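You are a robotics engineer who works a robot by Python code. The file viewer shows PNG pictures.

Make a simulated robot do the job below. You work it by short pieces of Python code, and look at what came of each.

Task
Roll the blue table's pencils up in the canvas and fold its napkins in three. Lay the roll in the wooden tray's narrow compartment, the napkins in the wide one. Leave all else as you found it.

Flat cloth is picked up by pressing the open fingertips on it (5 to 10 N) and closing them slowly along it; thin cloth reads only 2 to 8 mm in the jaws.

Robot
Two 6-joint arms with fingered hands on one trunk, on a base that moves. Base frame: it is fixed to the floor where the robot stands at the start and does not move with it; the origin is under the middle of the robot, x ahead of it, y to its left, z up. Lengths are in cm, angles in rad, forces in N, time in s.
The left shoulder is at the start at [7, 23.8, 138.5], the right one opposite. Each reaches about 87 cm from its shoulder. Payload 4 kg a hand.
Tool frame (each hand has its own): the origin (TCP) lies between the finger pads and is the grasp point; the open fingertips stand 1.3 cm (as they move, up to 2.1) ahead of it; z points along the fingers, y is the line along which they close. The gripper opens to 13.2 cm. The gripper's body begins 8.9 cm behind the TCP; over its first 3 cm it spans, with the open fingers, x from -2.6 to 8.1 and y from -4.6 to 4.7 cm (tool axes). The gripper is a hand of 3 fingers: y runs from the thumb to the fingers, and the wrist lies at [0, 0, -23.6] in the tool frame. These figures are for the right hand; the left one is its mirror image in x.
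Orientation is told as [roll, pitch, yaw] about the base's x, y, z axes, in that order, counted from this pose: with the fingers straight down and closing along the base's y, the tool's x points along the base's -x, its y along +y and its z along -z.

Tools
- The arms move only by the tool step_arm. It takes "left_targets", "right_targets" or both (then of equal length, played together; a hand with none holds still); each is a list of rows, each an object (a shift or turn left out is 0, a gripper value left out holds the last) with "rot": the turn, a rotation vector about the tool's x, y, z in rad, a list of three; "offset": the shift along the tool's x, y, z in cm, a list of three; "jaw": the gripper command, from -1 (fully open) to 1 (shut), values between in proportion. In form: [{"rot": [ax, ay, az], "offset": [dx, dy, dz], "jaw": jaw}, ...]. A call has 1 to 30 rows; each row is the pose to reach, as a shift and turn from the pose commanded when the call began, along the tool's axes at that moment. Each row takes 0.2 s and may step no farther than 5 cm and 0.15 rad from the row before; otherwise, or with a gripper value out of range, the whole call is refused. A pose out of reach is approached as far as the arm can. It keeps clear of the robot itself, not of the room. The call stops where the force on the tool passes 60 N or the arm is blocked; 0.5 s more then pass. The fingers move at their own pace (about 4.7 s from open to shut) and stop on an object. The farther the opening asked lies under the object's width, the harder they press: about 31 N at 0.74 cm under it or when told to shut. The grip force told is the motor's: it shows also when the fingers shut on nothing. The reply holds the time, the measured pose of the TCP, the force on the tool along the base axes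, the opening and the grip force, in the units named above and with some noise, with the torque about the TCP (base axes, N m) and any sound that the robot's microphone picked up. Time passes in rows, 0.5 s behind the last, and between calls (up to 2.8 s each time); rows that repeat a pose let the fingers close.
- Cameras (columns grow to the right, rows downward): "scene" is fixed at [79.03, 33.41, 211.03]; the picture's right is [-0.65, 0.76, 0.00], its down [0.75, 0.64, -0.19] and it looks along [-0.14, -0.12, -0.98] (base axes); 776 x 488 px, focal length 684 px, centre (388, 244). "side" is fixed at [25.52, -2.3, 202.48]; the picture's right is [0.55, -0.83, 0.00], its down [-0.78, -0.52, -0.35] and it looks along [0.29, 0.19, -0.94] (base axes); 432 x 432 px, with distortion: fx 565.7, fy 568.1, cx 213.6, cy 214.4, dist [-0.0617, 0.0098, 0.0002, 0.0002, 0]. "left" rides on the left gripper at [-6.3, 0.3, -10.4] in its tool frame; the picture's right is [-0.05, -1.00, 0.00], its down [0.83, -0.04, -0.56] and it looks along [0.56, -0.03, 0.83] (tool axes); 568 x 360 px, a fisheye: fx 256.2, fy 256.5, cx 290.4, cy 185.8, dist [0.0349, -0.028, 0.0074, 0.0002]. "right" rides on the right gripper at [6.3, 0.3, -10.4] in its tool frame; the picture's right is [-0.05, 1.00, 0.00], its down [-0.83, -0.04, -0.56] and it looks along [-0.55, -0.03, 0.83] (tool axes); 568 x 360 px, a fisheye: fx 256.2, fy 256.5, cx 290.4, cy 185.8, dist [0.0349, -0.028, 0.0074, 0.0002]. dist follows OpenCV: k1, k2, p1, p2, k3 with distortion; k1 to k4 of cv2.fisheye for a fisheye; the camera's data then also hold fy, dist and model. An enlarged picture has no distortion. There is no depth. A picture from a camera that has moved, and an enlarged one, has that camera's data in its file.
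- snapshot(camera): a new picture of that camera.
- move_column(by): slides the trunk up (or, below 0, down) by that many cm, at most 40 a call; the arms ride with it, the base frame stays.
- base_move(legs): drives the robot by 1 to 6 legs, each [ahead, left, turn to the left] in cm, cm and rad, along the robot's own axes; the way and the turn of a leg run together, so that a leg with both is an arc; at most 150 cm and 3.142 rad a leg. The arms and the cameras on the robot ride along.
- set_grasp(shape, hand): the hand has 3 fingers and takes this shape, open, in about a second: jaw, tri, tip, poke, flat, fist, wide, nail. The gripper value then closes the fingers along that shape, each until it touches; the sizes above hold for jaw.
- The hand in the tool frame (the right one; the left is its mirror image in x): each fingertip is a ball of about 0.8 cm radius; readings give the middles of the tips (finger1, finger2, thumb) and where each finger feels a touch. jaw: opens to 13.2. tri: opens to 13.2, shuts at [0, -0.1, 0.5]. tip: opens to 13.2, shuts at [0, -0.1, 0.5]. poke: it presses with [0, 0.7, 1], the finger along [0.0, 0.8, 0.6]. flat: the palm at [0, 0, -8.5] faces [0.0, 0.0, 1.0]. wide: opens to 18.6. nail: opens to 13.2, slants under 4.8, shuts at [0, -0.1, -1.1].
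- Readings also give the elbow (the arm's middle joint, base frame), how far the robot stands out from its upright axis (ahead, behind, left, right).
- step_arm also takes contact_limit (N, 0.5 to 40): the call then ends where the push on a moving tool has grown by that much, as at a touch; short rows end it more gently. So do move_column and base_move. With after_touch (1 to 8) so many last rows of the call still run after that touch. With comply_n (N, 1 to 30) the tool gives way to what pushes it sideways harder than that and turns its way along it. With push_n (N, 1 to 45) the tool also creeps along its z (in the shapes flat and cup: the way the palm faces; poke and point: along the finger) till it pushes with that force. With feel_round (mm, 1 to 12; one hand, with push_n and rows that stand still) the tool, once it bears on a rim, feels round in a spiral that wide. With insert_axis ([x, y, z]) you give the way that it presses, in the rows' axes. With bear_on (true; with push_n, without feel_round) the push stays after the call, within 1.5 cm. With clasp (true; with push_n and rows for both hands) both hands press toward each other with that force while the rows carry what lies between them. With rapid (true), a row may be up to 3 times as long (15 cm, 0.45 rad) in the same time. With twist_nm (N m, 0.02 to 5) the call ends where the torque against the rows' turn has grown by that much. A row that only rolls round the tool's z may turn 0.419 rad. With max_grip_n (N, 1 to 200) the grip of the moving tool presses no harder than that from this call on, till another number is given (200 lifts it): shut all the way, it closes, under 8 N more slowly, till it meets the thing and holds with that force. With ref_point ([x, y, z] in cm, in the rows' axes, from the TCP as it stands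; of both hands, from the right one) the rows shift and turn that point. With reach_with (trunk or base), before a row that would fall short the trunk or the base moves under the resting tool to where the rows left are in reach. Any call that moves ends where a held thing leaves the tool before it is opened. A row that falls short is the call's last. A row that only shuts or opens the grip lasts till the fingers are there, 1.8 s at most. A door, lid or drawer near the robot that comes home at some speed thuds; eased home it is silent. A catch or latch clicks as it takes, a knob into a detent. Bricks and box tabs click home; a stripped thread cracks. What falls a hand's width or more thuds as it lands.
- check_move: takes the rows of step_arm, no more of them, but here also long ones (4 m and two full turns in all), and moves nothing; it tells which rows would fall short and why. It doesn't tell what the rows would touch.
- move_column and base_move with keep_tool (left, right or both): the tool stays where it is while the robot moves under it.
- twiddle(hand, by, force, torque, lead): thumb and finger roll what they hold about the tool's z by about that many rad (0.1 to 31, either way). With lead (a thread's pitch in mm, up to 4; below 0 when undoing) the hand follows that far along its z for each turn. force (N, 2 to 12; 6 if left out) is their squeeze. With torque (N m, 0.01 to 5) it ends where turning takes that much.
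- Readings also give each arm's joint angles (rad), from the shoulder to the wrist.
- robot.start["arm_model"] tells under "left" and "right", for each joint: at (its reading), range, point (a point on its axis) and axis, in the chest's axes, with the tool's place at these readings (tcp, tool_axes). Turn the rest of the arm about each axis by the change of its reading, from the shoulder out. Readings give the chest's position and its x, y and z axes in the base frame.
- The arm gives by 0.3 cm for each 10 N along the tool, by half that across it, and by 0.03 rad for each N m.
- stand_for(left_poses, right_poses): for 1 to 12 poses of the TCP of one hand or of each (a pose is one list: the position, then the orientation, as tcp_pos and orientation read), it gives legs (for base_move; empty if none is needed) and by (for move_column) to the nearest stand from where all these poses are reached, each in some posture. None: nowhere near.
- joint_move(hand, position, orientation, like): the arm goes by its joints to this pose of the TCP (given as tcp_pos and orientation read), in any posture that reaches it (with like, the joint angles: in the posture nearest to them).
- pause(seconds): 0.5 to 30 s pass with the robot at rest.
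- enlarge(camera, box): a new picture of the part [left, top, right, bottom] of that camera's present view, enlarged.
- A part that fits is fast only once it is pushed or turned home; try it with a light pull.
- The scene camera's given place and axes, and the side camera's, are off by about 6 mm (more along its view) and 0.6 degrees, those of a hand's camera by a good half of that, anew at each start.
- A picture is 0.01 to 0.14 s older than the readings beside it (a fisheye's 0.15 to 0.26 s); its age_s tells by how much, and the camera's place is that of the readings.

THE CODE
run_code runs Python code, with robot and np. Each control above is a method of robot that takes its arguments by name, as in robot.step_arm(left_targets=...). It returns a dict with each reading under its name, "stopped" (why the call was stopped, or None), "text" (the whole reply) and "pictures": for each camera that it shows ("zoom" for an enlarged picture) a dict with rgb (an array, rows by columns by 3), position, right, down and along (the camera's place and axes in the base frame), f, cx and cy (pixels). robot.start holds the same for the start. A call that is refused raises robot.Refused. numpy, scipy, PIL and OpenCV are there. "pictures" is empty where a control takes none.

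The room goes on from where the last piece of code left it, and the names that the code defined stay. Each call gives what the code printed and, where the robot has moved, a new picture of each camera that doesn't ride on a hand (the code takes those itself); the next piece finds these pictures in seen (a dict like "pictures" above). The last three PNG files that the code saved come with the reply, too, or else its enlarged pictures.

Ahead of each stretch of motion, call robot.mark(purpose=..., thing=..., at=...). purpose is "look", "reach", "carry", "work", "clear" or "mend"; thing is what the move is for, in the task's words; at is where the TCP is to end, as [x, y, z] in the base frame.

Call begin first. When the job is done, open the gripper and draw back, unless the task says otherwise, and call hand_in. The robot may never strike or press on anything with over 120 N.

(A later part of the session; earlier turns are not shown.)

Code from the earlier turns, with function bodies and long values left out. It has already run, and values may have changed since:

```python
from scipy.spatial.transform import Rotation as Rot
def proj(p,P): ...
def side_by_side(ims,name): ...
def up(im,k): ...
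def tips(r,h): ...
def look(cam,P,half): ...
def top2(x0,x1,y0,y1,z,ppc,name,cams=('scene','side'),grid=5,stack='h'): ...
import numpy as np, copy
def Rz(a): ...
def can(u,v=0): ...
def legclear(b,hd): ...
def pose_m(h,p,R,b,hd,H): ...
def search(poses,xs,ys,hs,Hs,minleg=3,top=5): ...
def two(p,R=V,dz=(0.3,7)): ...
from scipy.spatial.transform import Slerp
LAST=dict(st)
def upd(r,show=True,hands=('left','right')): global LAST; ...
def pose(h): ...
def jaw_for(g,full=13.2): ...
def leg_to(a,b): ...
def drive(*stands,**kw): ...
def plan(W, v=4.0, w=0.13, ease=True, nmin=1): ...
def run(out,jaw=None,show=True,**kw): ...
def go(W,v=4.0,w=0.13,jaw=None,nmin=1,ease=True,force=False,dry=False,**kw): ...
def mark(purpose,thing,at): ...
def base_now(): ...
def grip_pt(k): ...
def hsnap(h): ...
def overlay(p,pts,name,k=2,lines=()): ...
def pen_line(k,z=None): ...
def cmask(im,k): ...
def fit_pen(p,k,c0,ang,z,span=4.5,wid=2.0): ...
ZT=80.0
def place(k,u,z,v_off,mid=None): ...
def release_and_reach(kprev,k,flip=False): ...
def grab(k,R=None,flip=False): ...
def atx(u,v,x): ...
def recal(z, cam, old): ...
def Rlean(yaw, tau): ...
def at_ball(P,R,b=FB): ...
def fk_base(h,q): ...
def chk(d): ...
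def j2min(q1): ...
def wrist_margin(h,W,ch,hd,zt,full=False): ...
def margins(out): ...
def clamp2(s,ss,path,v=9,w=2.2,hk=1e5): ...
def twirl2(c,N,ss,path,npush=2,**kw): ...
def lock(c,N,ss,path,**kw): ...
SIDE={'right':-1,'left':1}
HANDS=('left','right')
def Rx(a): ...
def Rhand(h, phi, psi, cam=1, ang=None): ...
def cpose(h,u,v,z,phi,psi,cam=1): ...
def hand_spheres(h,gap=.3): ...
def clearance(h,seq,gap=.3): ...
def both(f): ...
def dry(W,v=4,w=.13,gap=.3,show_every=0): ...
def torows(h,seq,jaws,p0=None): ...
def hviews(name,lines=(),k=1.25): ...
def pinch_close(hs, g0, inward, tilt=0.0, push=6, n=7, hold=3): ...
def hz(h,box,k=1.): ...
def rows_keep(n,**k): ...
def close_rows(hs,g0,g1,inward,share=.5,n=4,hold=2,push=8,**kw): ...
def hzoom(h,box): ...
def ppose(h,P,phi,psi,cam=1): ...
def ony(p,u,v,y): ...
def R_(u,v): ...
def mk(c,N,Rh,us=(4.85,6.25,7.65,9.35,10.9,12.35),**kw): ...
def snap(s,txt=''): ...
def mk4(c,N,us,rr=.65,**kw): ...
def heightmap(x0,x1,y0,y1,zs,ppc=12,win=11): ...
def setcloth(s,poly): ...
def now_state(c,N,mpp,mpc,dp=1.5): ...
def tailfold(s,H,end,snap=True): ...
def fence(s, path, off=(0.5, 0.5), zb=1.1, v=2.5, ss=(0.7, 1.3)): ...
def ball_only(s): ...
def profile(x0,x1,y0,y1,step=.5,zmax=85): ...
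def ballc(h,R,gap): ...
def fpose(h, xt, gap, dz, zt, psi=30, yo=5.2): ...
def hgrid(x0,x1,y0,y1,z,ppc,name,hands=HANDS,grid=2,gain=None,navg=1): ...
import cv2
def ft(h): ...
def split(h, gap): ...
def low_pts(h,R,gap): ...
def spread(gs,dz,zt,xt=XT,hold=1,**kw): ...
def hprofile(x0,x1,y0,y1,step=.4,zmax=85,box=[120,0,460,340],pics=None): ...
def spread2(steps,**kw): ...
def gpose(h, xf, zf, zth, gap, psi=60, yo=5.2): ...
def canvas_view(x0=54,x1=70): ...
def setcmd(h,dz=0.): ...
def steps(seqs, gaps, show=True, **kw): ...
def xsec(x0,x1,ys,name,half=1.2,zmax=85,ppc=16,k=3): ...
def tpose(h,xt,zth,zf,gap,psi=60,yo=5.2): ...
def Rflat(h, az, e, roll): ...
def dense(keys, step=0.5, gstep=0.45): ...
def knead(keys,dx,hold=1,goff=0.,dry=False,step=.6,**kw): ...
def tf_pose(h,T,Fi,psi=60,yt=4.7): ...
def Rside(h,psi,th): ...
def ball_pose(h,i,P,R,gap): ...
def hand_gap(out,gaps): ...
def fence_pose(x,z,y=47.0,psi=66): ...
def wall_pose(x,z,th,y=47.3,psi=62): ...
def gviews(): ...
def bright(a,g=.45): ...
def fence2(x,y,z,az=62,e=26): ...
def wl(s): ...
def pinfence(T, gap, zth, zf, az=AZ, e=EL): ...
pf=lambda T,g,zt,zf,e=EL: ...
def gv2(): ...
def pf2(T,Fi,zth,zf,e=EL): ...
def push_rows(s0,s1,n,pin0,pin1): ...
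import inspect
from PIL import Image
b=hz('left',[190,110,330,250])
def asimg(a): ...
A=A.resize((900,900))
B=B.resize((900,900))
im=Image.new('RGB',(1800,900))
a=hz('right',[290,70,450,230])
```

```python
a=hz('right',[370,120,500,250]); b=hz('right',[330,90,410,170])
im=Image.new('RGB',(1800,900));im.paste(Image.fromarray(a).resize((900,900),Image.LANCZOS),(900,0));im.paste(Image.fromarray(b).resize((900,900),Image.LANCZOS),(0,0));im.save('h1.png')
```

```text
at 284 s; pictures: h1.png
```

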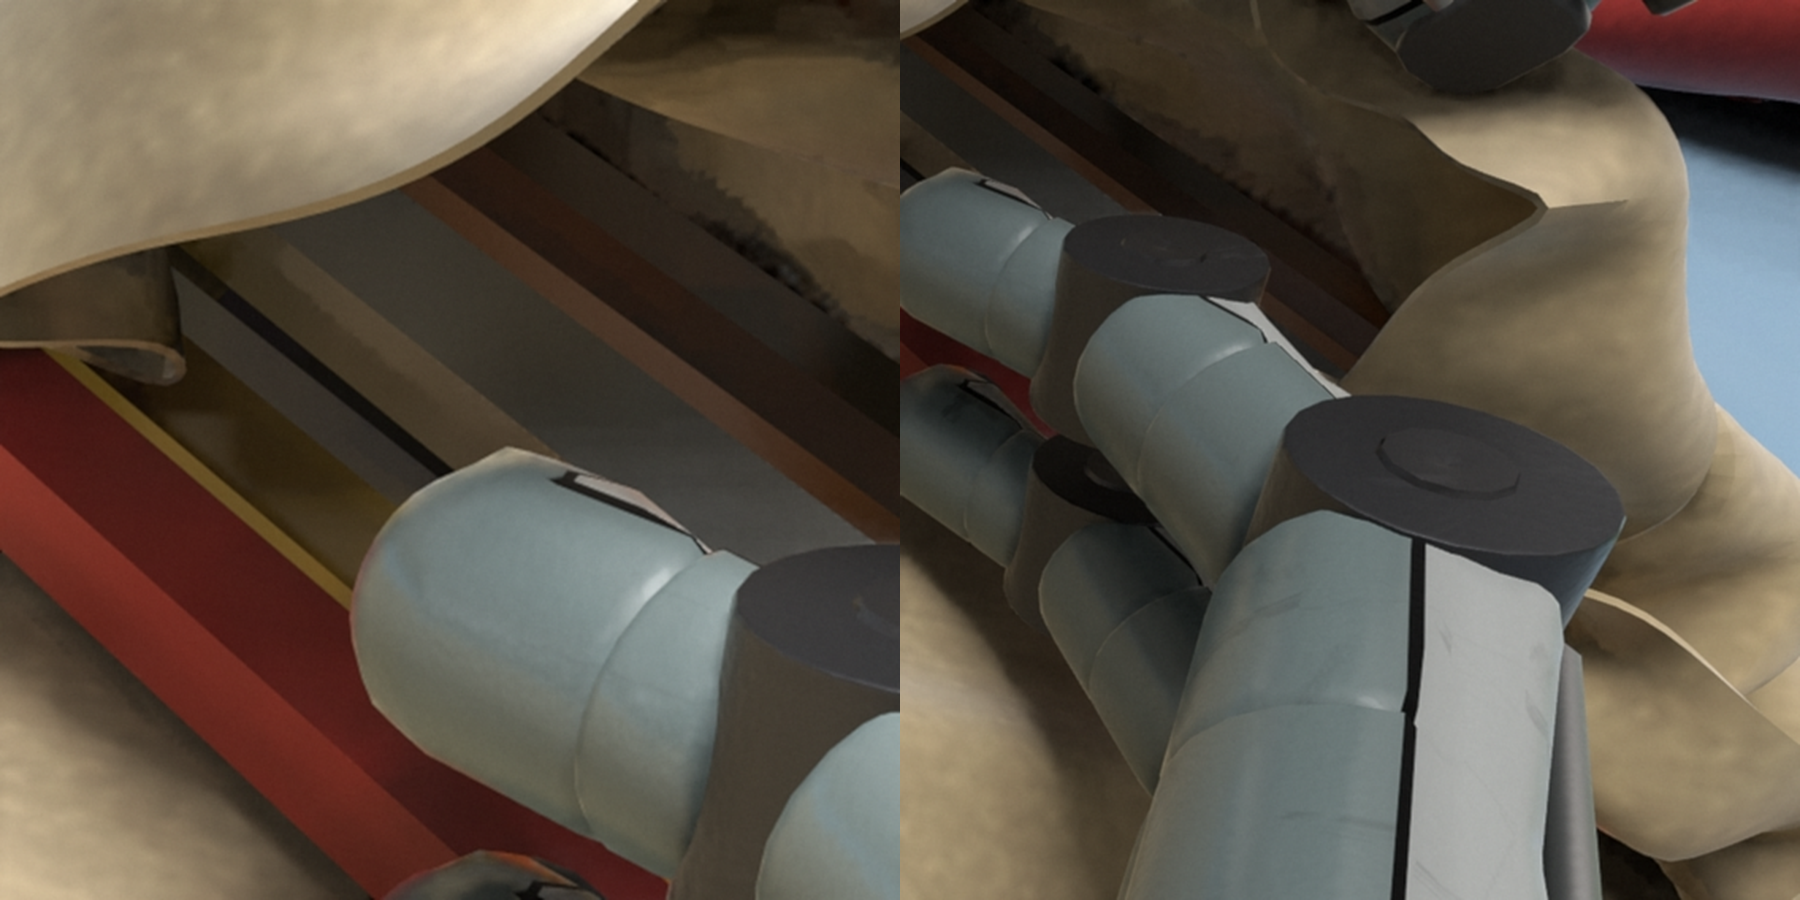

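```python
CA=0.28; T0=np.array([53.15,44.5]); UU=np.array([np.cos(CA),np.sin(CA)]); VV=np.array([-np.sin(CA),np.cos(CA)])
def cw(u,v,z): return np.r_[T0+u*UU+v*VV,ZT+z]
def wc(P): P=np.atleast_2d(P); return np.c_[(P[:,:2]-T0)@UU,(P[:,:2]-T0)@VV,P[:,2]-ZT].round(2)
for h in HANDS: print(h,wc(tips(LAST,h)).tolist(),wc(pose(h)[0]))
def lwall(u,v,z,th,psi=62,yaw=0.):
    R=Rz(yaw)@Rside('left',psi,th); return cw(u,v,z)-R@np.array([1.24,.61,.24]),R
pr,Rr=pose('right'); pl,Rl=pose('left')
W={'right':[(pr+np.r_[-.5*UU,.45],Rr),(pr+np.r_[-.6*UU-2.5*VV,.9],Rr),(cw(7.6,-6.5,3.2),Rflat('right',80,22,9)),(cw(8.2,-9.2,3.6),Rflat('right',82,25,9))],
   'left':[(pl,Rl),lwall(13.4,-1.9,5.95,1),lwall(12.4,-1.4,5.2,12,yaw=.06),lwall(11.7,-1.0,4.2,25,yaw=.12)]}
out=dry(W,v=.7,w=.06,gap=5); print(hand_gap(out,{'left':.1,'right':6.5}))
for h,g in(('left',0),('right',4)):
    p,R=out[h][-1]; S=hand_spheres(h,g)[:12]; print(h); print(np.c_[wc(p+S[:,:3]@R.T),S[:,3]])
```

```text
left [[12.71, -2.83, 8.24], [13.49, -2.11, 5.91], [12.82, -2.19, 7.16]] [[12.85 -2.2   7.2 ]]
right [[11.02, -0.2, 3.35], [11.19, -1.21, 1.17], [3.13, 4.19, 0.84]] [[6.93 1.3  1.73]]
rows 18 knots [ 1  5 13 17] {'right': (0.11, 0, 0.02, [0.3, 0.14, 0.0, 1.08, 1.29, -1.41, -0.28]), 'left': (0.05, 17, 0.01, [0.17, -0.11, 0.0, 1.31, 1.03, -1.22, -0.41])}
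right table clearance at knots [0.7 1.1 1.6 1.9] min 0.38 wall 31.5
left table clearance at knots [5.  5.1 4.3 2.6] min 2.6 wall 26.9
['every row is in reach'] 
[1.4 1.3 1.2 1.2 1.4 1.4 1.3 1.3 1.5 1.9 2.3 2.8 3.1 3.6 4.1 4.7 5.3 5.7]
left
[[11.82 -1.27  4.18  0.85]
 [12.09 -1.98  3.97  0.27]
 [12.76  0.1   5.39  0.95]
 [14.57  2.4   7.55  1.05]
 [10.76 -2.24  6.1   0.85]
 [11.02 -2.95  5.89  0.27]
 [11.69 -0.87  7.31  0.95]
 [13.5   1.43  9.47  1.05]
 [ 9.95 -1.54  4.51  0.85]
 [ 9.77 -2.18  4.08  0.27]
 [ 8.83  0.16  4.74  0.95]
 [ 6.7   3.1   5.05  1.05]]
right
[[ 10.97  -9.19   4.85   0.85]
 [ 11.48  -8.66   4.57   0.27]
 [ 11.41 -10.99   5.73   0.95]
 [ 11.36 -13.77   7.12   1.05]
 [ 10.91 -10.26   2.7    0.85]
 [ 11.42  -9.73   2.42   0.27]
 [ 11.35 -12.06   3.59   0.95]
 [ 11.3  -14.84   4.97   1.05]
 [  5.83  -7.85   3.     0.85]
 [  5.87  -7.14   2.65   0.27]
 [  4.13  -8.86   3.55   0.95]
 [  2.04 -10.88   4.62   1.05]]
at 284 s; pictures: scene, side
```

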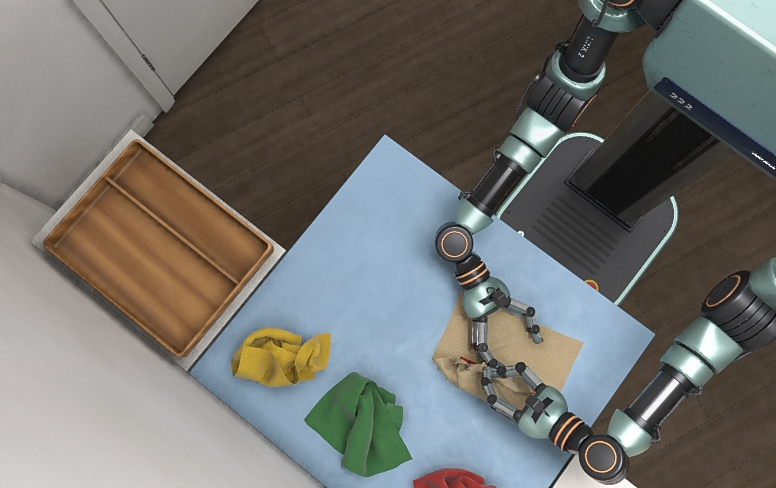

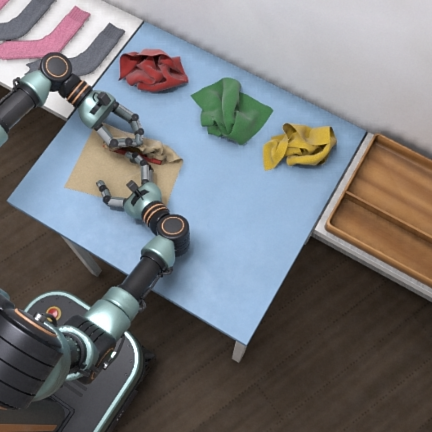

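```python
W={'right':[(pr+np.r_[-.5*UU,.45],Rr),(pr+np.r_[-.6*UU-2.5*VV,.9],Rr),(cw(7.1,-6.5,3.2),Rflat('right',80,22,9)),(cw(7.6,-9.2,3.6),Rflat('right',82,25,9))],
   'left':[(pl,Rl),lwall(13.4,-1.9,5.95,1),lwall(12.5,-1.4,5.2,12,yaw=.04),lwall(11.9,-1.0,4.3,24,yaw=.08)]}
mark('work','canvas',W['left'][-1][0])
def jf(N,kn): return {'right':[None]*3+[jaw_for(g) for g in np.linspace(7.4,4,N-6)]+[jaw_for(4)]*3,'left':None}
r=go(W,v=.7,w=.06,jaw=jf)
for h in HANDS: setcmd(h); print(h,wc(tips(LAST,h)).tolist())
def gv3(box_l=[130,20,450,340],box_r=[170,40,470,300]):
    top2(54,76,33,63,82,25,'t.png',grid=2)
    side_by_side([up(hz('left',box_l),1.4),up(bright(hz('right',box_r),.8),1.6)],'h1.png')
gv3()
```

```text
r [62.96, 37.76, 83.44] [0.328, 1.108, -1.347] F [-0.3, 0.9, -0.3] gap 4.05 grip 0.0
l [63.86, 46.32, 85.13] [0.751, -0.935, -2.133] F [-1.4, -0.4, -0.3] gap 0.13 grip 30.5
   left joints allow a turn about the tool's z of: [2.443, -3.316] | right joints allow a turn about the tool's z of: [3.142, -2.618]
left [[10.28, -1.77, 6.09], [11.9, -1.15, 4.2], [10.79, -1.21, 5.08]]
right [[10.43, -9.2, 4.82], [10.28, -10.23, 2.56], [4.99, -7.88, 2.86]]
at 290 s; pictures: scene, side, t.png, h1.png
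```

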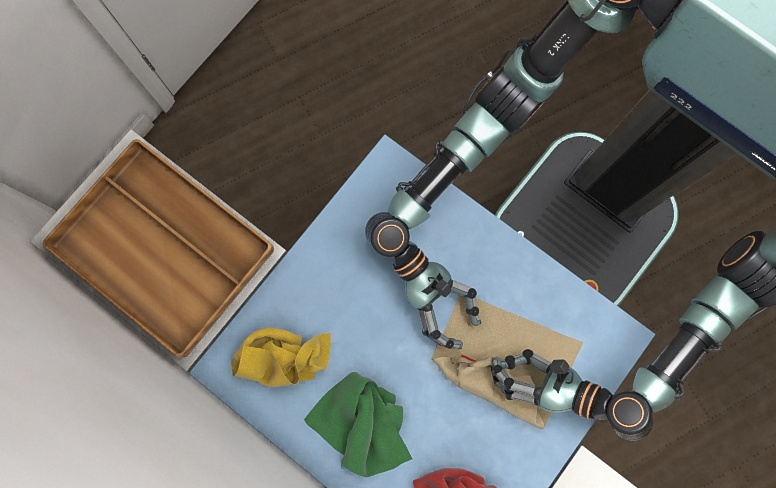

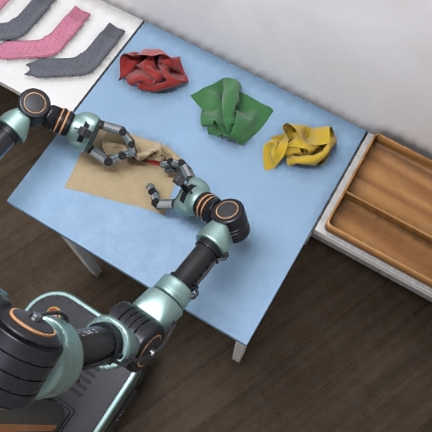

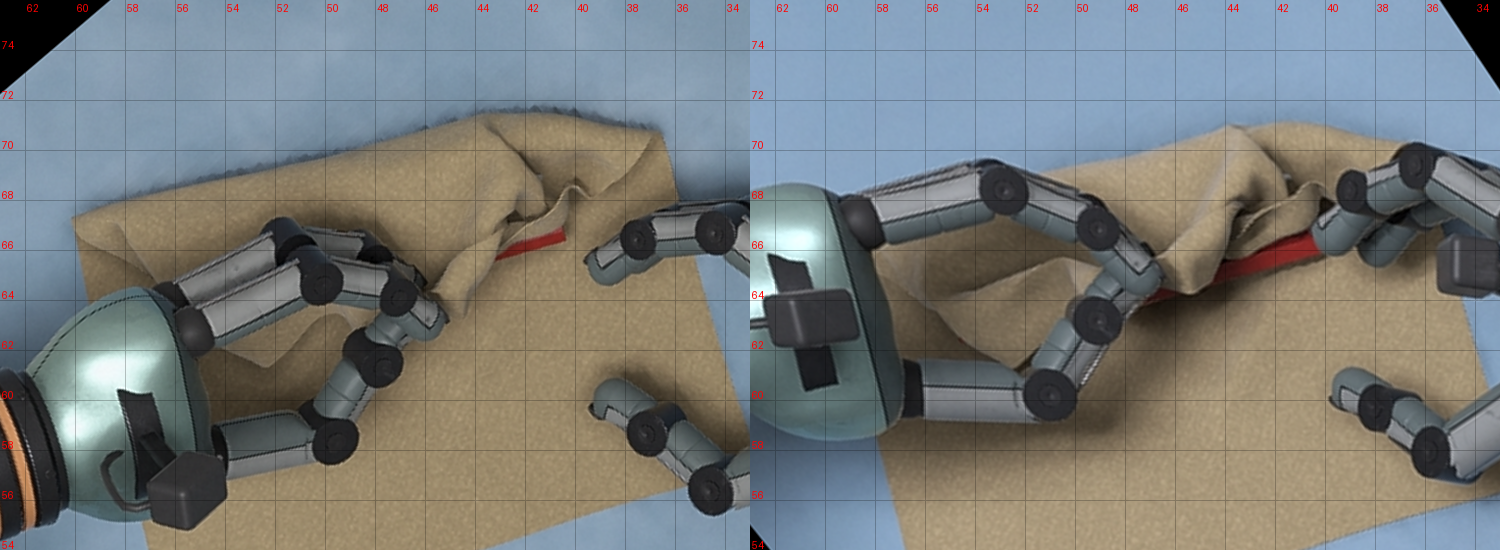

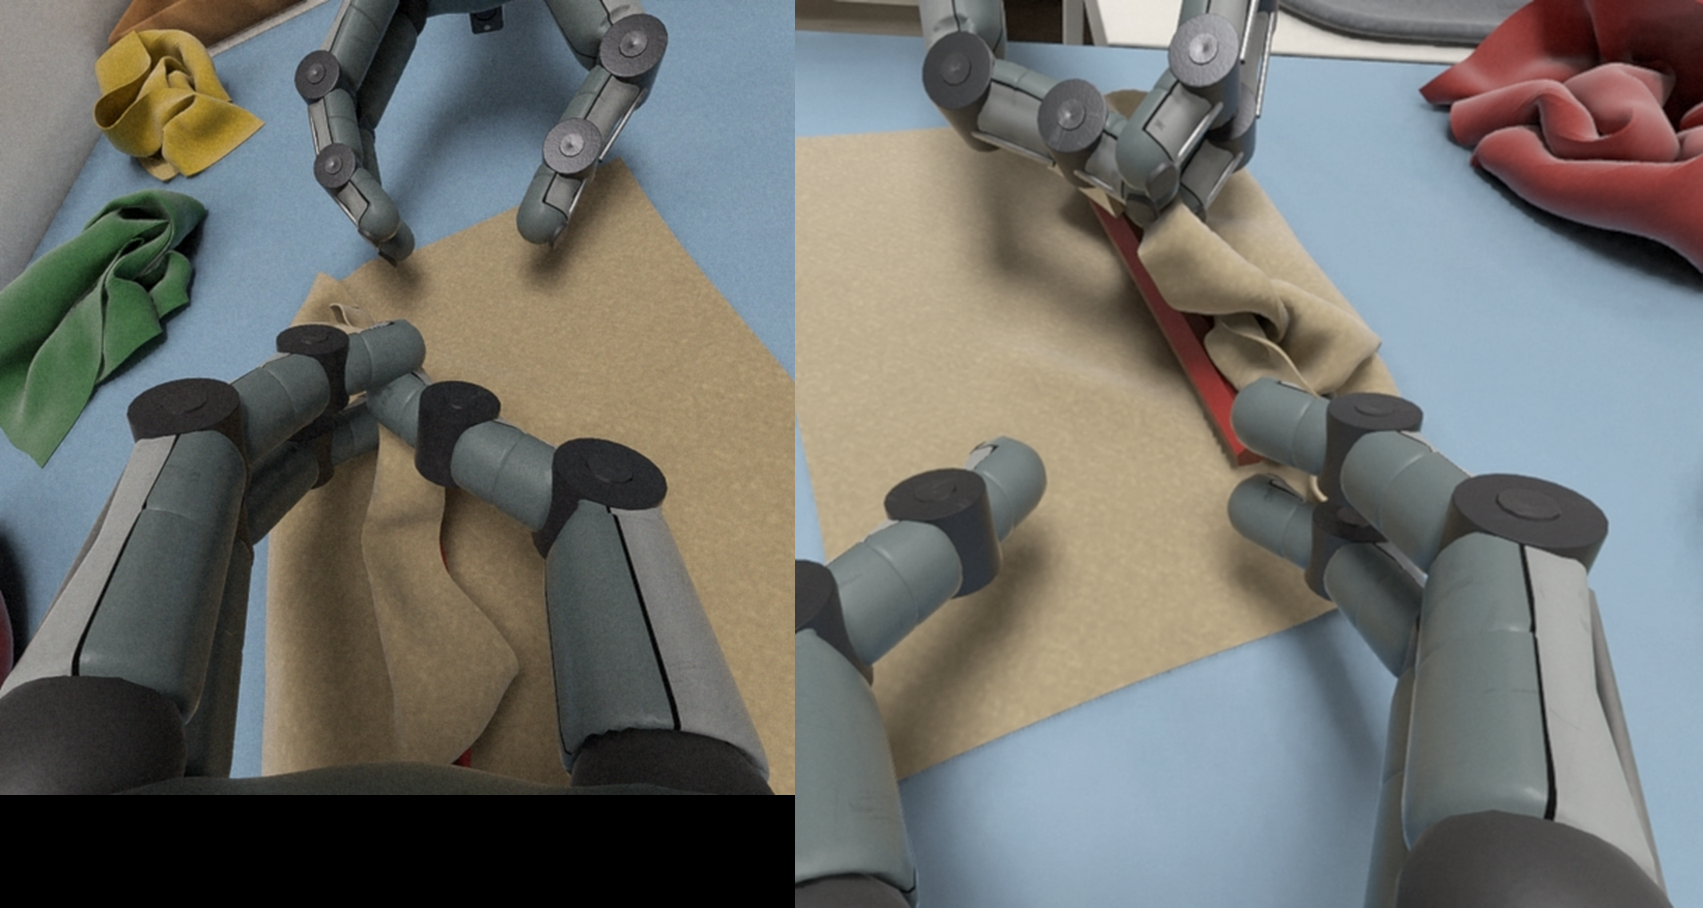

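```python
print(LAST['right_fingertips'],LAST['left_fingertips'])
top2(46,74,29,63,80.1,23,'t.png',grid=2)
LOW={'left':1,'right':2}
def rollg(g,up_=.1,cap=20): return min(cap,np.degrees(np.arctan(1.2/(g+1.65))-up_/(g+1.65)))
def RV(a): return Rot.from_rotvec(np.r_[VV,0]*np.radians(a)).as_matrix()
def tpose(h,u,v,z,g,A=28,e=17,roll=None,flip=0.):
    # lower finger's ball at canvas (u, side*v, z)
    R=RV(flip)@Rz(CA)@Rflat(h,A,e,rollg(g) if roll is None else roll)
    return ball_pose(h,LOW[h],cw(u,SIDE[h]*v,z),R,g)
for h in HANDS:
    for g,u,v in((4,3.2,11.5),(2,3.4,9.8),(0,3.5,8.2)):
        p,R=tpose(h,u,v,.85,g); print(h,g,wc(p+np.array(ballc(h,R,g))).tolist(),clearance(h,[(p,R)],g).round(2))
def keyposes(fl):
    P=[]
    for h in HANDS:
        P+=[(h,*tpose(h,3.2,11.5,.85,4)),(h,*tpose(h,3.5,8.2,.85,0)),(h,*tpose(h,7,8.2,7,0,flip=35)),(h,*tpose(h,16.8,8.2,4.3,0,flip=fl))]
    return P
for fl in(60,75,90):
    res=[]
    for ub in(-46,-43,-40,-37,-34):
        for H in(119,125,131.5):
            b=cw(ub,0,0)[:2]; ms=[pose_m(h,p,R,b,CA,H) for h,p,R in keyposes(fl)]
            res.append((round(min(ms),2),ub,H,np.round(ms[:4],2).tolist(),round(legclear(b,CA),1)))
    res.sort(reverse=True); print(fl); [print('  ',x) for x in res[:5]]
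```

```text
[[1.3, 2.86, 0.47], [-1.19, 2.75, 0.51], [0.0, -2.92, 0.38]] [[-1.22, 0.03, 0.08], [1.26, 0.6, 0.37], [0.04, -0.03, 0.02]]
left 4 [[0.45, 6.42, 0.97], [3.2, 11.5, 0.85], [3.59, 10.77, 3.1]] [[-0.01  0.   45.18]]
left 2 [[1.56, 6.43, 0.97], [3.4, 9.8, 0.85], [3.67, 8.88, 3.05]] [[-0.01  0.   44.66]]
left 0 [[2.66, 6.43, 1.41], [3.5, 8.2, 0.85], [3.7, 7.17, 3.01]] [[-0.02  0.   44.23]]
right 4 [[0.45, -6.42, 0.97], [3.59, -10.77, 3.1], [3.2, -11.5, 0.85]] [[-0.01  4.   40.23]]
right 2 [[1.56, -6.43, 0.97], [3.67, -8.88, 3.05], [3.4, -9.8, 0.85]] [[-0.01  4.   40.59]]
right 0 [[2.66, -6.43, 1.41], [3.7, -7.17, 3.01], [3.5, -8.2, 0.85]] [[-0.02  4.   40.92]]
60
   (np.float64(-0.05), -46, 131.5, [0.05, 0.01, -0.03, 0.16], 11.8)
   (np.float64(-0.07), -43, 131.5, [0.05, -0.0, -0.06, 0.11], 10.6)
   (np.float64(-0.09), -46, 125, [0.02, -0.04, -0.07, 0.15], 11.8)
   (np.float64(-0.1), -40, 131.5, [0.04, -0.01, -0.08, 0.07], 7.6)
   (np.float64(-0.12), -43, 125, [0.01, -0.05, -0.1, 0.11], 10.6)
75
   (np.float64(-0.07), -43, 131.5, [0.05, -0.0, -0.06, 0.18], 10.6)
   (np.float64(-0.09), -46, 125, [0.02, -0.04, -0.07, 0.2], 11.8)
   (np.float64(-0.1), -40, 131.5, [0.04, -0.01, -0.08, 0.15], 7.6)
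   (np.float64(-0.12), -43, 125, [0.01, -0.05, -0.1, 0.18], 10.6)
   (np.float64(-0.13), -37, 131.5, [0.04, -0.02, -0.11, 0.11], 4.6)
90
   (np.float64(-0.13), -37, 131.5, [0.04, -0.02, -0.11, 0.18], 4.6)
   (np.float64(-0.17), -34, 131.5, [0.03, -0.02, -0.14, 0.15], 1.6)
   (np.float64(-0.17), -40, 125, [0.0, -0.06, -0.14, 0.2], 7.6)
   (np.float64(-0.17), -43, 119, [-0.04, -0.11, -0.15, 0.21], 10.6)
   (np.float64(-0.22), -37, 125, [-0.01, -0.08, -0.19, 0.12], 4.6)
at 293 s; pictures: t.png
```

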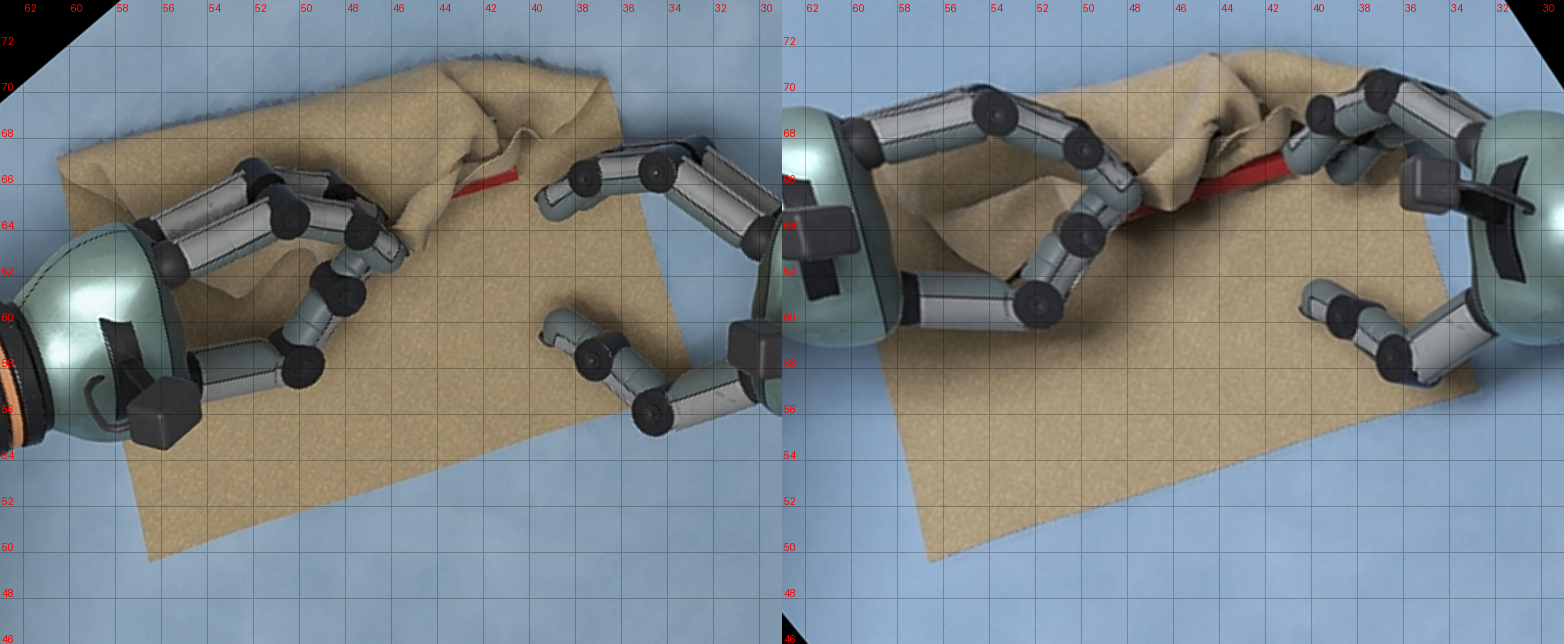

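```python
def RU(a): return Rot.from_rotvec(np.r_[UU,0]*np.radians(a)).as_matrix()
def fpose(h,u,v,z,flip,inw,A=32,g=0.):
    # after the pinch: flipped about the roll's axis, then turned so that the fingers point 'inw' degrees inward out of the fold's plane
    R=RV(flip)@Rz(CA)@Rflat(h,A,17,20); zz=R[:,2]; vi=-SIDE[h]*np.r_[VV,0]
    cur=np.degrees(np.arcsin(zz@vi)); ax=np.cross(zz,vi); ax/=np.linalg.norm(ax)
    R=Rot.from_rotvec(ax*np.radians(inw-cur)).as_matrix()@R
    return ball_pose(h,LOW[h],cw(u,SIDE[h]*v,z),R,g)
FK=[(3.9,8.2,2.6,6,33),(5.6,8.2,5.8,22,35),(9.5,8.2,7.8,42,35),(13.8,8.2,6.9,62,32),(16.6,8.2,4.6,78,26)]
def keyposes():
    P=[]
    for h in HANDS:
        P+=[(h,*tpose(h,3.2,11.5,.85,4,A=29)),(h,*tpose(h,3.5,8.2,.85,0,A=32))]+[(h,*fpose(h,*k)) for k in FK]
    return P
res=[]
for ub in(-46,-44.5,-43,-41.5,-40):
    for H in(128,131.5,135,138):
        b=cw(ub,0,0)[:2]; ms=[pose_m(h,p,R,b,CA,H) for h,p,R in keyposes()]
        res.append((round(min(ms),2),ub,H,np.round(ms[:7],2).tolist(),round(legclear(b,CA),1)))
res.sort(reverse=True); [print('  ',x) for x in res[:8]]
for k in FK:
    p,R=fpose('right',*k); print(k,wc(p+np.array(ballc('right',R,0))).tolist(),wc(p-23.6*R[:,2]).tolist(),'len',round(np.hypot(k[0]-11.5,k[2]),1))
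```

```text
(np.float64(0.05), -40, 138, [0.08, 0.06, 0.07, 0.08, 0.08, 0.1, 0.18], 7.6)
   (np.float64(0.04), -40, 135, [0.07, 0.05, 0.06, 0.07, 0.08, 0.1, 0.17], 7.6)
   (np.float64(0.04), -41.5, 135, [0.07, 0.05, 0.07, 0.07, 0.08, 0.11, 0.19], 9.1)
   (np.float64(0.03), -43, 131.5, [0.06, 0.04, 0.06, 0.07, 0.08, 0.13, 0.19], 10.6)
   (np.float64(0.03), -44.5, 131.5, [0.06, 0.04, 0.06, 0.07, 0.08, 0.15, 0.13], 11.8)
   (np.float64(0.02), -40, 131.5, [0.05, 0.03, 0.05, 0.06, 0.07, 0.1, 0.16], 7.6)
   (np.float64(0.02), -41.5, 131.5, [0.05, 0.04, 0.05, 0.06, 0.07, 0.11, 0.18], 9.1)
   (np.float64(0.02), -46, 128, [0.05, 0.03, 0.05, 0.06, 0.08, 0.17, 0.11], 11.8)
(3.9, 8.2, 2.6, 6, 33) [[2.93, -6.54, 3.29], [4.21, -7.18, 4.75], [3.9, -8.2, 2.6]] [[-14.65, -20.24, 12.28]] len 8.0
(5.6, 8.2, 5.8, 22, 35) [[4.82, -6.58, 6.77], [6.46, -7.21, 7.81], [5.6, -8.2, 5.8]] [[-9.24, -20.96, 19.93]] len 8.3
(9.5, 8.2, 7.8, 42, 35) [[9.1, -6.58, 8.98], [11.0, -7.21, 9.39], [9.5, -8.2, 7.8]] [[0.38, -20.96, 26.16]] len 8.1
(13.8, 8.2, 6.9, 62, 32) [[13.84, -6.52, 8.06], [15.76, -7.17, 7.83], [13.8, -8.2, 6.9]] [[11.42, -19.87, 27.9]] len 7.3
(16.6, 8.2, 4.6, 78, 26) [[16.93, -6.41, 5.53], [18.72, -7.11, 4.84], [16.6, -8.2, 4.6]] [[20.25, -17.6, 26.54]] len 6.9
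at 293 s; pictures: none, as the robot has not moved
```

```python
B1=np.r_[cw(-43,0,0)[:2],CA]; b0=base_now(); print(B1,b0)
def rebase(pr,bfrom,bto):
    p,R=pr; Q=Rz(bto[2]-bfrom[2]); return np.r_[bto[:2],0]+Q@(p-np.r_[bfrom[:2],0]),Q@R
HOV={h:rebase(tpose(h,1.0,12.8,5.2,4,A=30,e=19),B1,b0) for h in HANDS}
pl,Rl=pose('left'); pr,Rr=pose('right')
def lrel(u,v,z,th,g,psi=62,yaw=.08):
    R=Rz(yaw)@Rside('left',psi,th); return cw(u,v,z)-R@np.array([1.24,.7+g/2,.42]),R
REL=[lrel(11.8,-1.0,4.35,26,.5),lrel(11.75,-1.0,4.45,27,1.1),lrel(11.75,-1.0,4.6,27,1.7),lrel(11.8,-.9,4.9,27,2.3),lrel(11.9,-.7,5.5,26,2.9),lrel(12,-.3,6.4,24,3.5)]
mid=(REL[-1][0]+np.array([-2.2,3.2,3.0]),Slerp([0,1],Rot.from_matrix([REL[-1][1],HOV['left'][1]]))(.25).as_matrix())
midr=(pr+np.array([-2.2,-.5,1.6]),Slerp([0,1],Rot.from_matrix([Rr,HOV['right'][1]]))(.25).as_matrix())
o2,kn=plan({'left':[REL[-1],mid,HOV['left']],'right':[(pr,Rr),midr,HOV['right']]},v=1.8,w=.11)
out={'left':REL+o2['left'],'right':[(pr,Rr)]*len(REL)+o2['right']}
print(len(out['left']),margins(out),hand_gap(out,{'left':4,'right':4}))
for h in HANDS:
    print(h,clearance(h,out[h],4)[:,0].round(1),HOV[h][0].round(1))
print([l for l in chk(out)['text'].split('\n') if 'fingertips' not in l])
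for p,R in REL: print(wc(p+hand_spheres('left',2)[8:12,:3]@R.T).tolist())
```

```text
[11.825 32.617  0.28 ] [10.24  46.473  0.02 ]
16 {'left': (0.06, 2, 0.02, [-0.56, -0.09, 0.0, 1.93, 1.19, -0.55, -0.04]), 'right': (0.06, 15, 0.01, [-0.56, -0.1, 0.0, 1.93, 1.18, -0.55, -0.04])} [ 5.7  5.6  5.5  5.6  5.9  6.6  7.2  8.3  9.3  9.9 10.6 11.3 12.  12.8 13.3 13.6]
left [2.8 2.7 2.7 2.9 3.5 4.4 5.2 6.7 7.5 7.6 7.6 7.4 7.1 6.3 5.2 4.3] [52.3 57.7 86. ]
right [1.7 1.7 1.7 1.7 1.7 1.7 2.1 2.8 3.3 3.6 3.8 4.  4.2 4.3 4.3 4.3] [52.7 37.  86. ]
['every row is in reach']
[[8.84, -1.07, 4.12], [8.64, -1.7, 3.69], [7.78, 0.68, 4.33], [6.25, 3.6, 4.83]]
[[8.53, -1.01, 4.03], [8.34, -1.65, 3.6], [7.47, 0.73, 4.22], [5.93, 3.66, 4.68]]
[[8.27, -0.96, 4.04], [8.07, -1.6, 3.62], [7.21, 0.79, 4.23], [5.67, 3.71, 4.7]]
[[8.06, -0.81, 4.21], [7.86, -1.44, 3.78], [7.0, 0.94, 4.4], [5.46, 3.86, 4.86]]
[[7.88, -0.55, 4.74], [7.68, -1.19, 4.31], [6.82, 1.19, 4.95], [5.29, 4.12, 5.45]]
[[7.69, -0.09, 5.66], [7.47, -0.72, 5.23], [6.64, 1.65, 5.92], [5.13, 4.57, 6.49]]
at 296 s; pictures: scene, side
```

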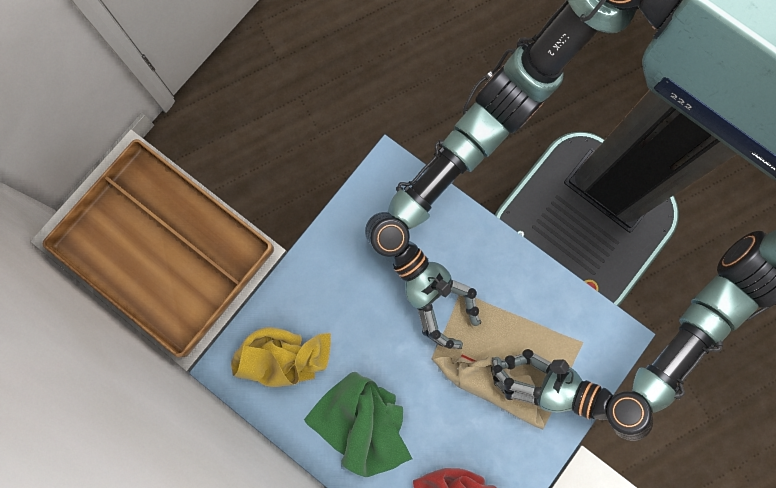

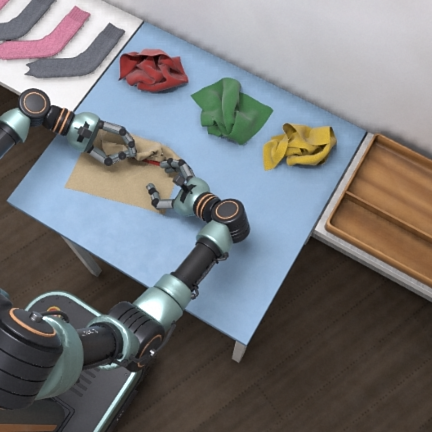

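```python
mark('clear','canvas',HOV['left'][0])
N=len(out['left']); gl=[.8,1.4,2.0,2.6,3.2,3.7]+[4.0]*(N-6)
r=run(out,jaw={'left':[jaw_for(g) for g in gl],'right':None})
for h in HANDS: setcmd(h); print(h,wc(tips(LAST,h)).tolist())
top2(46,76,30,64,81.5,23,'t.png',grid=2)
side_by_side([up(hz('left',[130,20,450,340]),1.4),up(bright(hz('right',[130,20,450,340]),.9),1.4)],'h1.png')
```

```text
l [52.22, 57.78, 85.92] [0.513, -1.192, -1.058] F [-1.2, 0.4, -0.8] gap 3.97 grip 0.0
r [52.7, 37.01, 85.98] [0.506, 1.189, -2.056] F [-0.4, 0.7, 0.2] gap 4.05 grip 0.0
   left joints allow a turn about the tool's z of: [2.967, -2.967] | right joints allow a turn about the tool's z of: [2.967, -2.967]
left [[5.31, 14.13, 7.37], [5.13, 14.97, 5.08], [0.86, 10.86, 5.24]]
right [[-0.83, -9.27, 7.55], [-1.47, -9.82, 5.21], [-3.09, -4.26, 5.33]]
at 300 s; pictures: scene, side, t.png, h1.png
```

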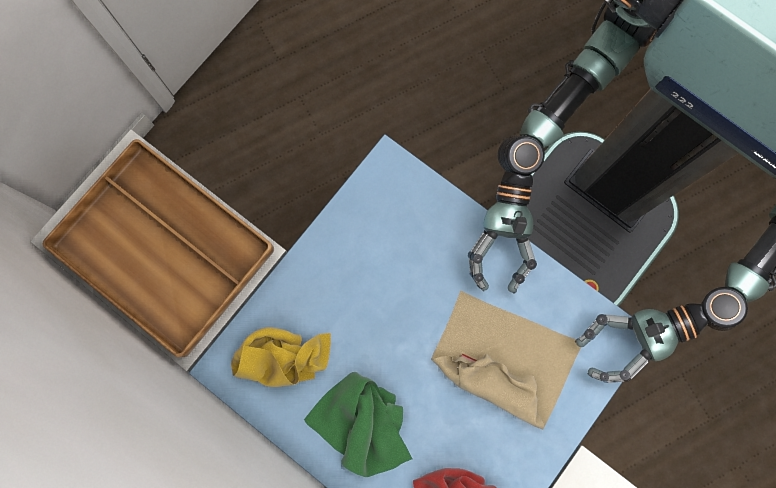

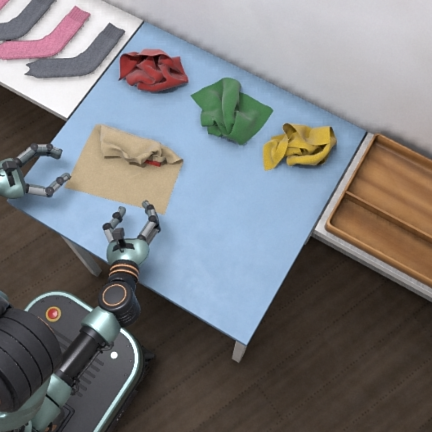

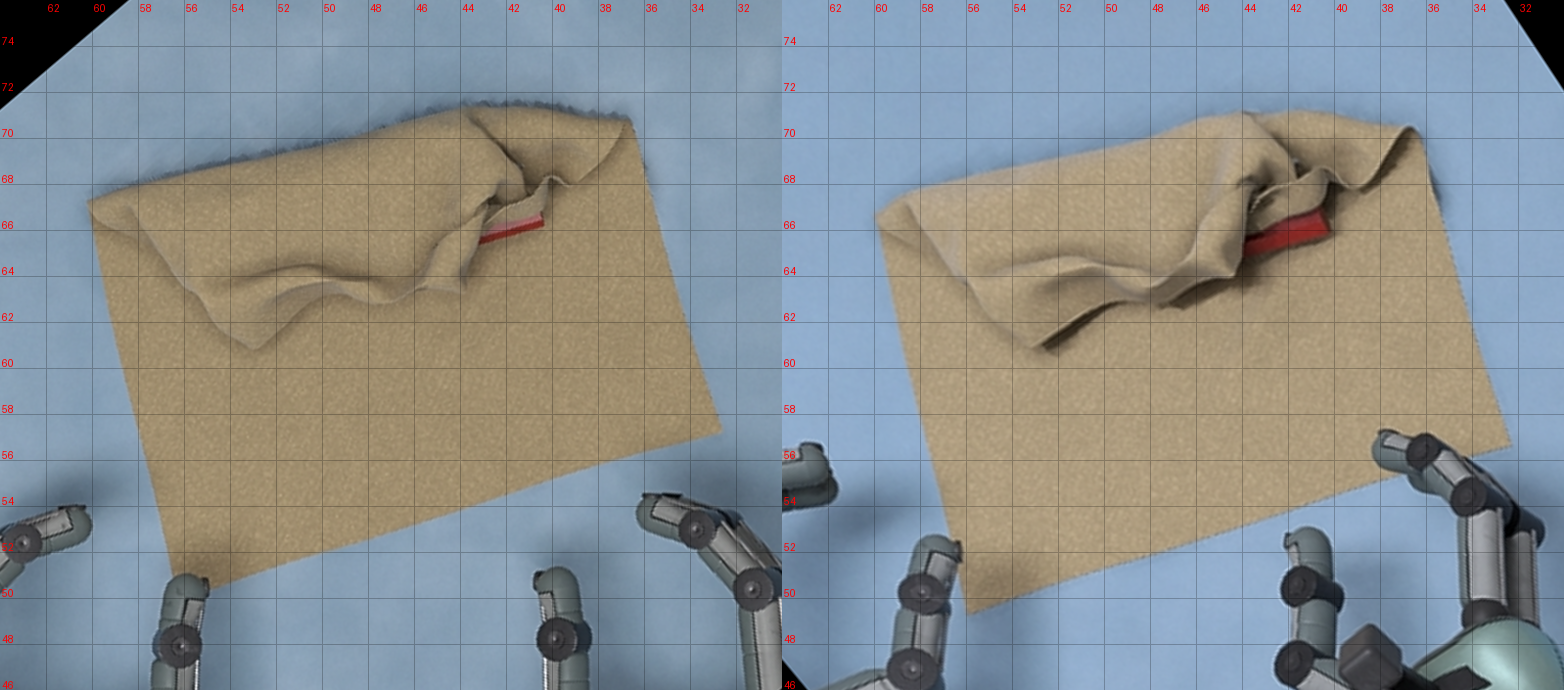

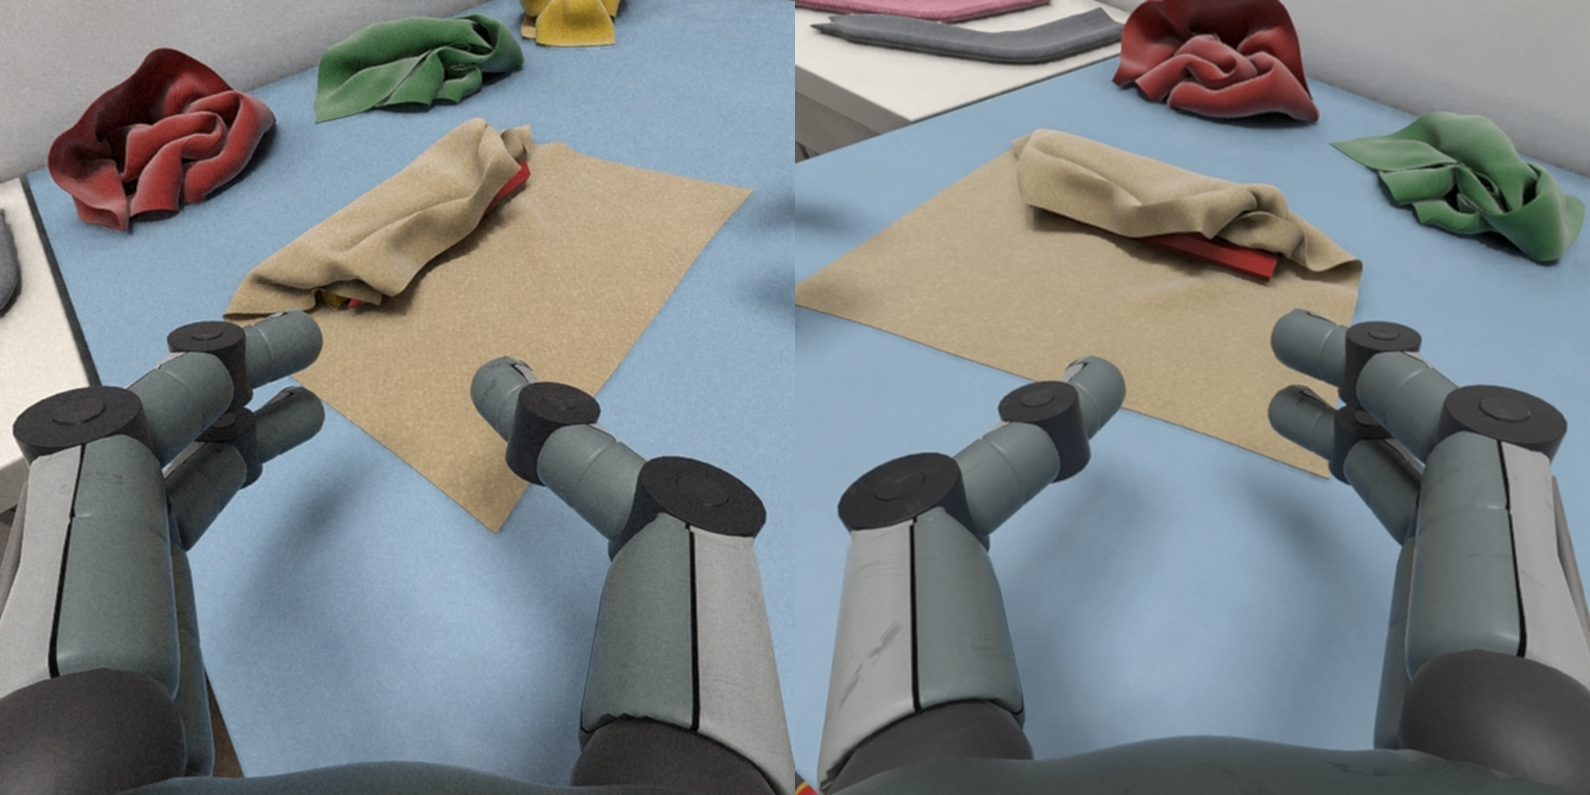

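```python
mark('reach','canvas',tpose('left',3.2,11.5,.85,4,A=29)[0])
r=drive(B1)
for h in HANDS: setcmd(h); print(h,wc(tips(LAST,h)).tolist())
def cgrid(pics,u0,u1,v0,v1,z,ppc,name,grid=2):
    # top-down views in the canvas frame (u up, v to the left)
    ims=[]
    for p in pics:
        us=u1-(np.arange(int((u1-u0)*ppc))+.5)/ppc; vs=v1-(np.arange(int((v1-v0)*ppc))+.5)/ppc
        U_,V_=np.meshgrid(us,vs,indexing='ij'); P=np.c_[T0+U_.reshape(-1,1)*UU+V_.reshape(-1,1)*VV,np.full(U_.size,ZT+z)]
        q=proj(p,P).reshape(*U_.shape,2).astype(np.float32); im=cv2.remap(p['rgb'],q[...,0],q[...,1],cv2.INTER_CUBIC).copy(); ov=im.copy()
        for u in np.arange(np.ceil(u0/grid)*grid,u1,grid):
            y=int((u1-u)*ppc); cv2.line(ov,(0,y),(im.shape[1],y),(0,0,0),1); cv2.putText(im,'%g'%u,(2,y-2),0,.4,(255,0,0),1); cv2.putText(ov,'%g'%u,(2,y-2),0,.4,(255,0,0),1)
        for v in np.arange(np.ceil(v0/grid)*grid,v1,grid):
            x=int((v1-v)*ppc); cv2.line(ov,(x,0),(x,im.shape[0]),(0,0,0),1); cv2.putText(im,'%g'%v,(x+2,11),0,.4,(255,0,0),1); cv2.putText(ov,'%g'%v,(x+2,11),0,.4,(255,0,0),1)
        ims.append((.75*im+.25*ov).astype(np.uint8))
    side_by_side(ims,name)
cgrid([hsnap('left'),hsnap('right')],-3,14,-15,15,.1,26,'h.png')
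cgrid([look(c,cw(8,0,0),19) for c in('scene','side')],-3,21,-15,15,.1,26,'t.png')
```

```text
l [49.87, 54.39, 85.91] [0.506, -1.197, -0.789] F [-1.4, -0.1, -0.5] gap 3.97 grip 0.1
r [55.56, 34.41, 85.98] [0.51, 1.185, -1.799] F [-1.2, 0.4, 0.6] gap 4.05 grip 0.0
base [12.24, 32.6, 0.27] chest [12.11, 32.99, 131.53]
left [[1.74, 12.15, 7.35], [1.35, 12.9, 5.06], [-1.71, 7.83, 5.24]]
right [[1.7, -12.06, 7.56], [1.22, -12.77, 5.22], [-1.74, -7.79, 5.32]]
at 302 s; pictures: scene, side, h.png, t.png
```

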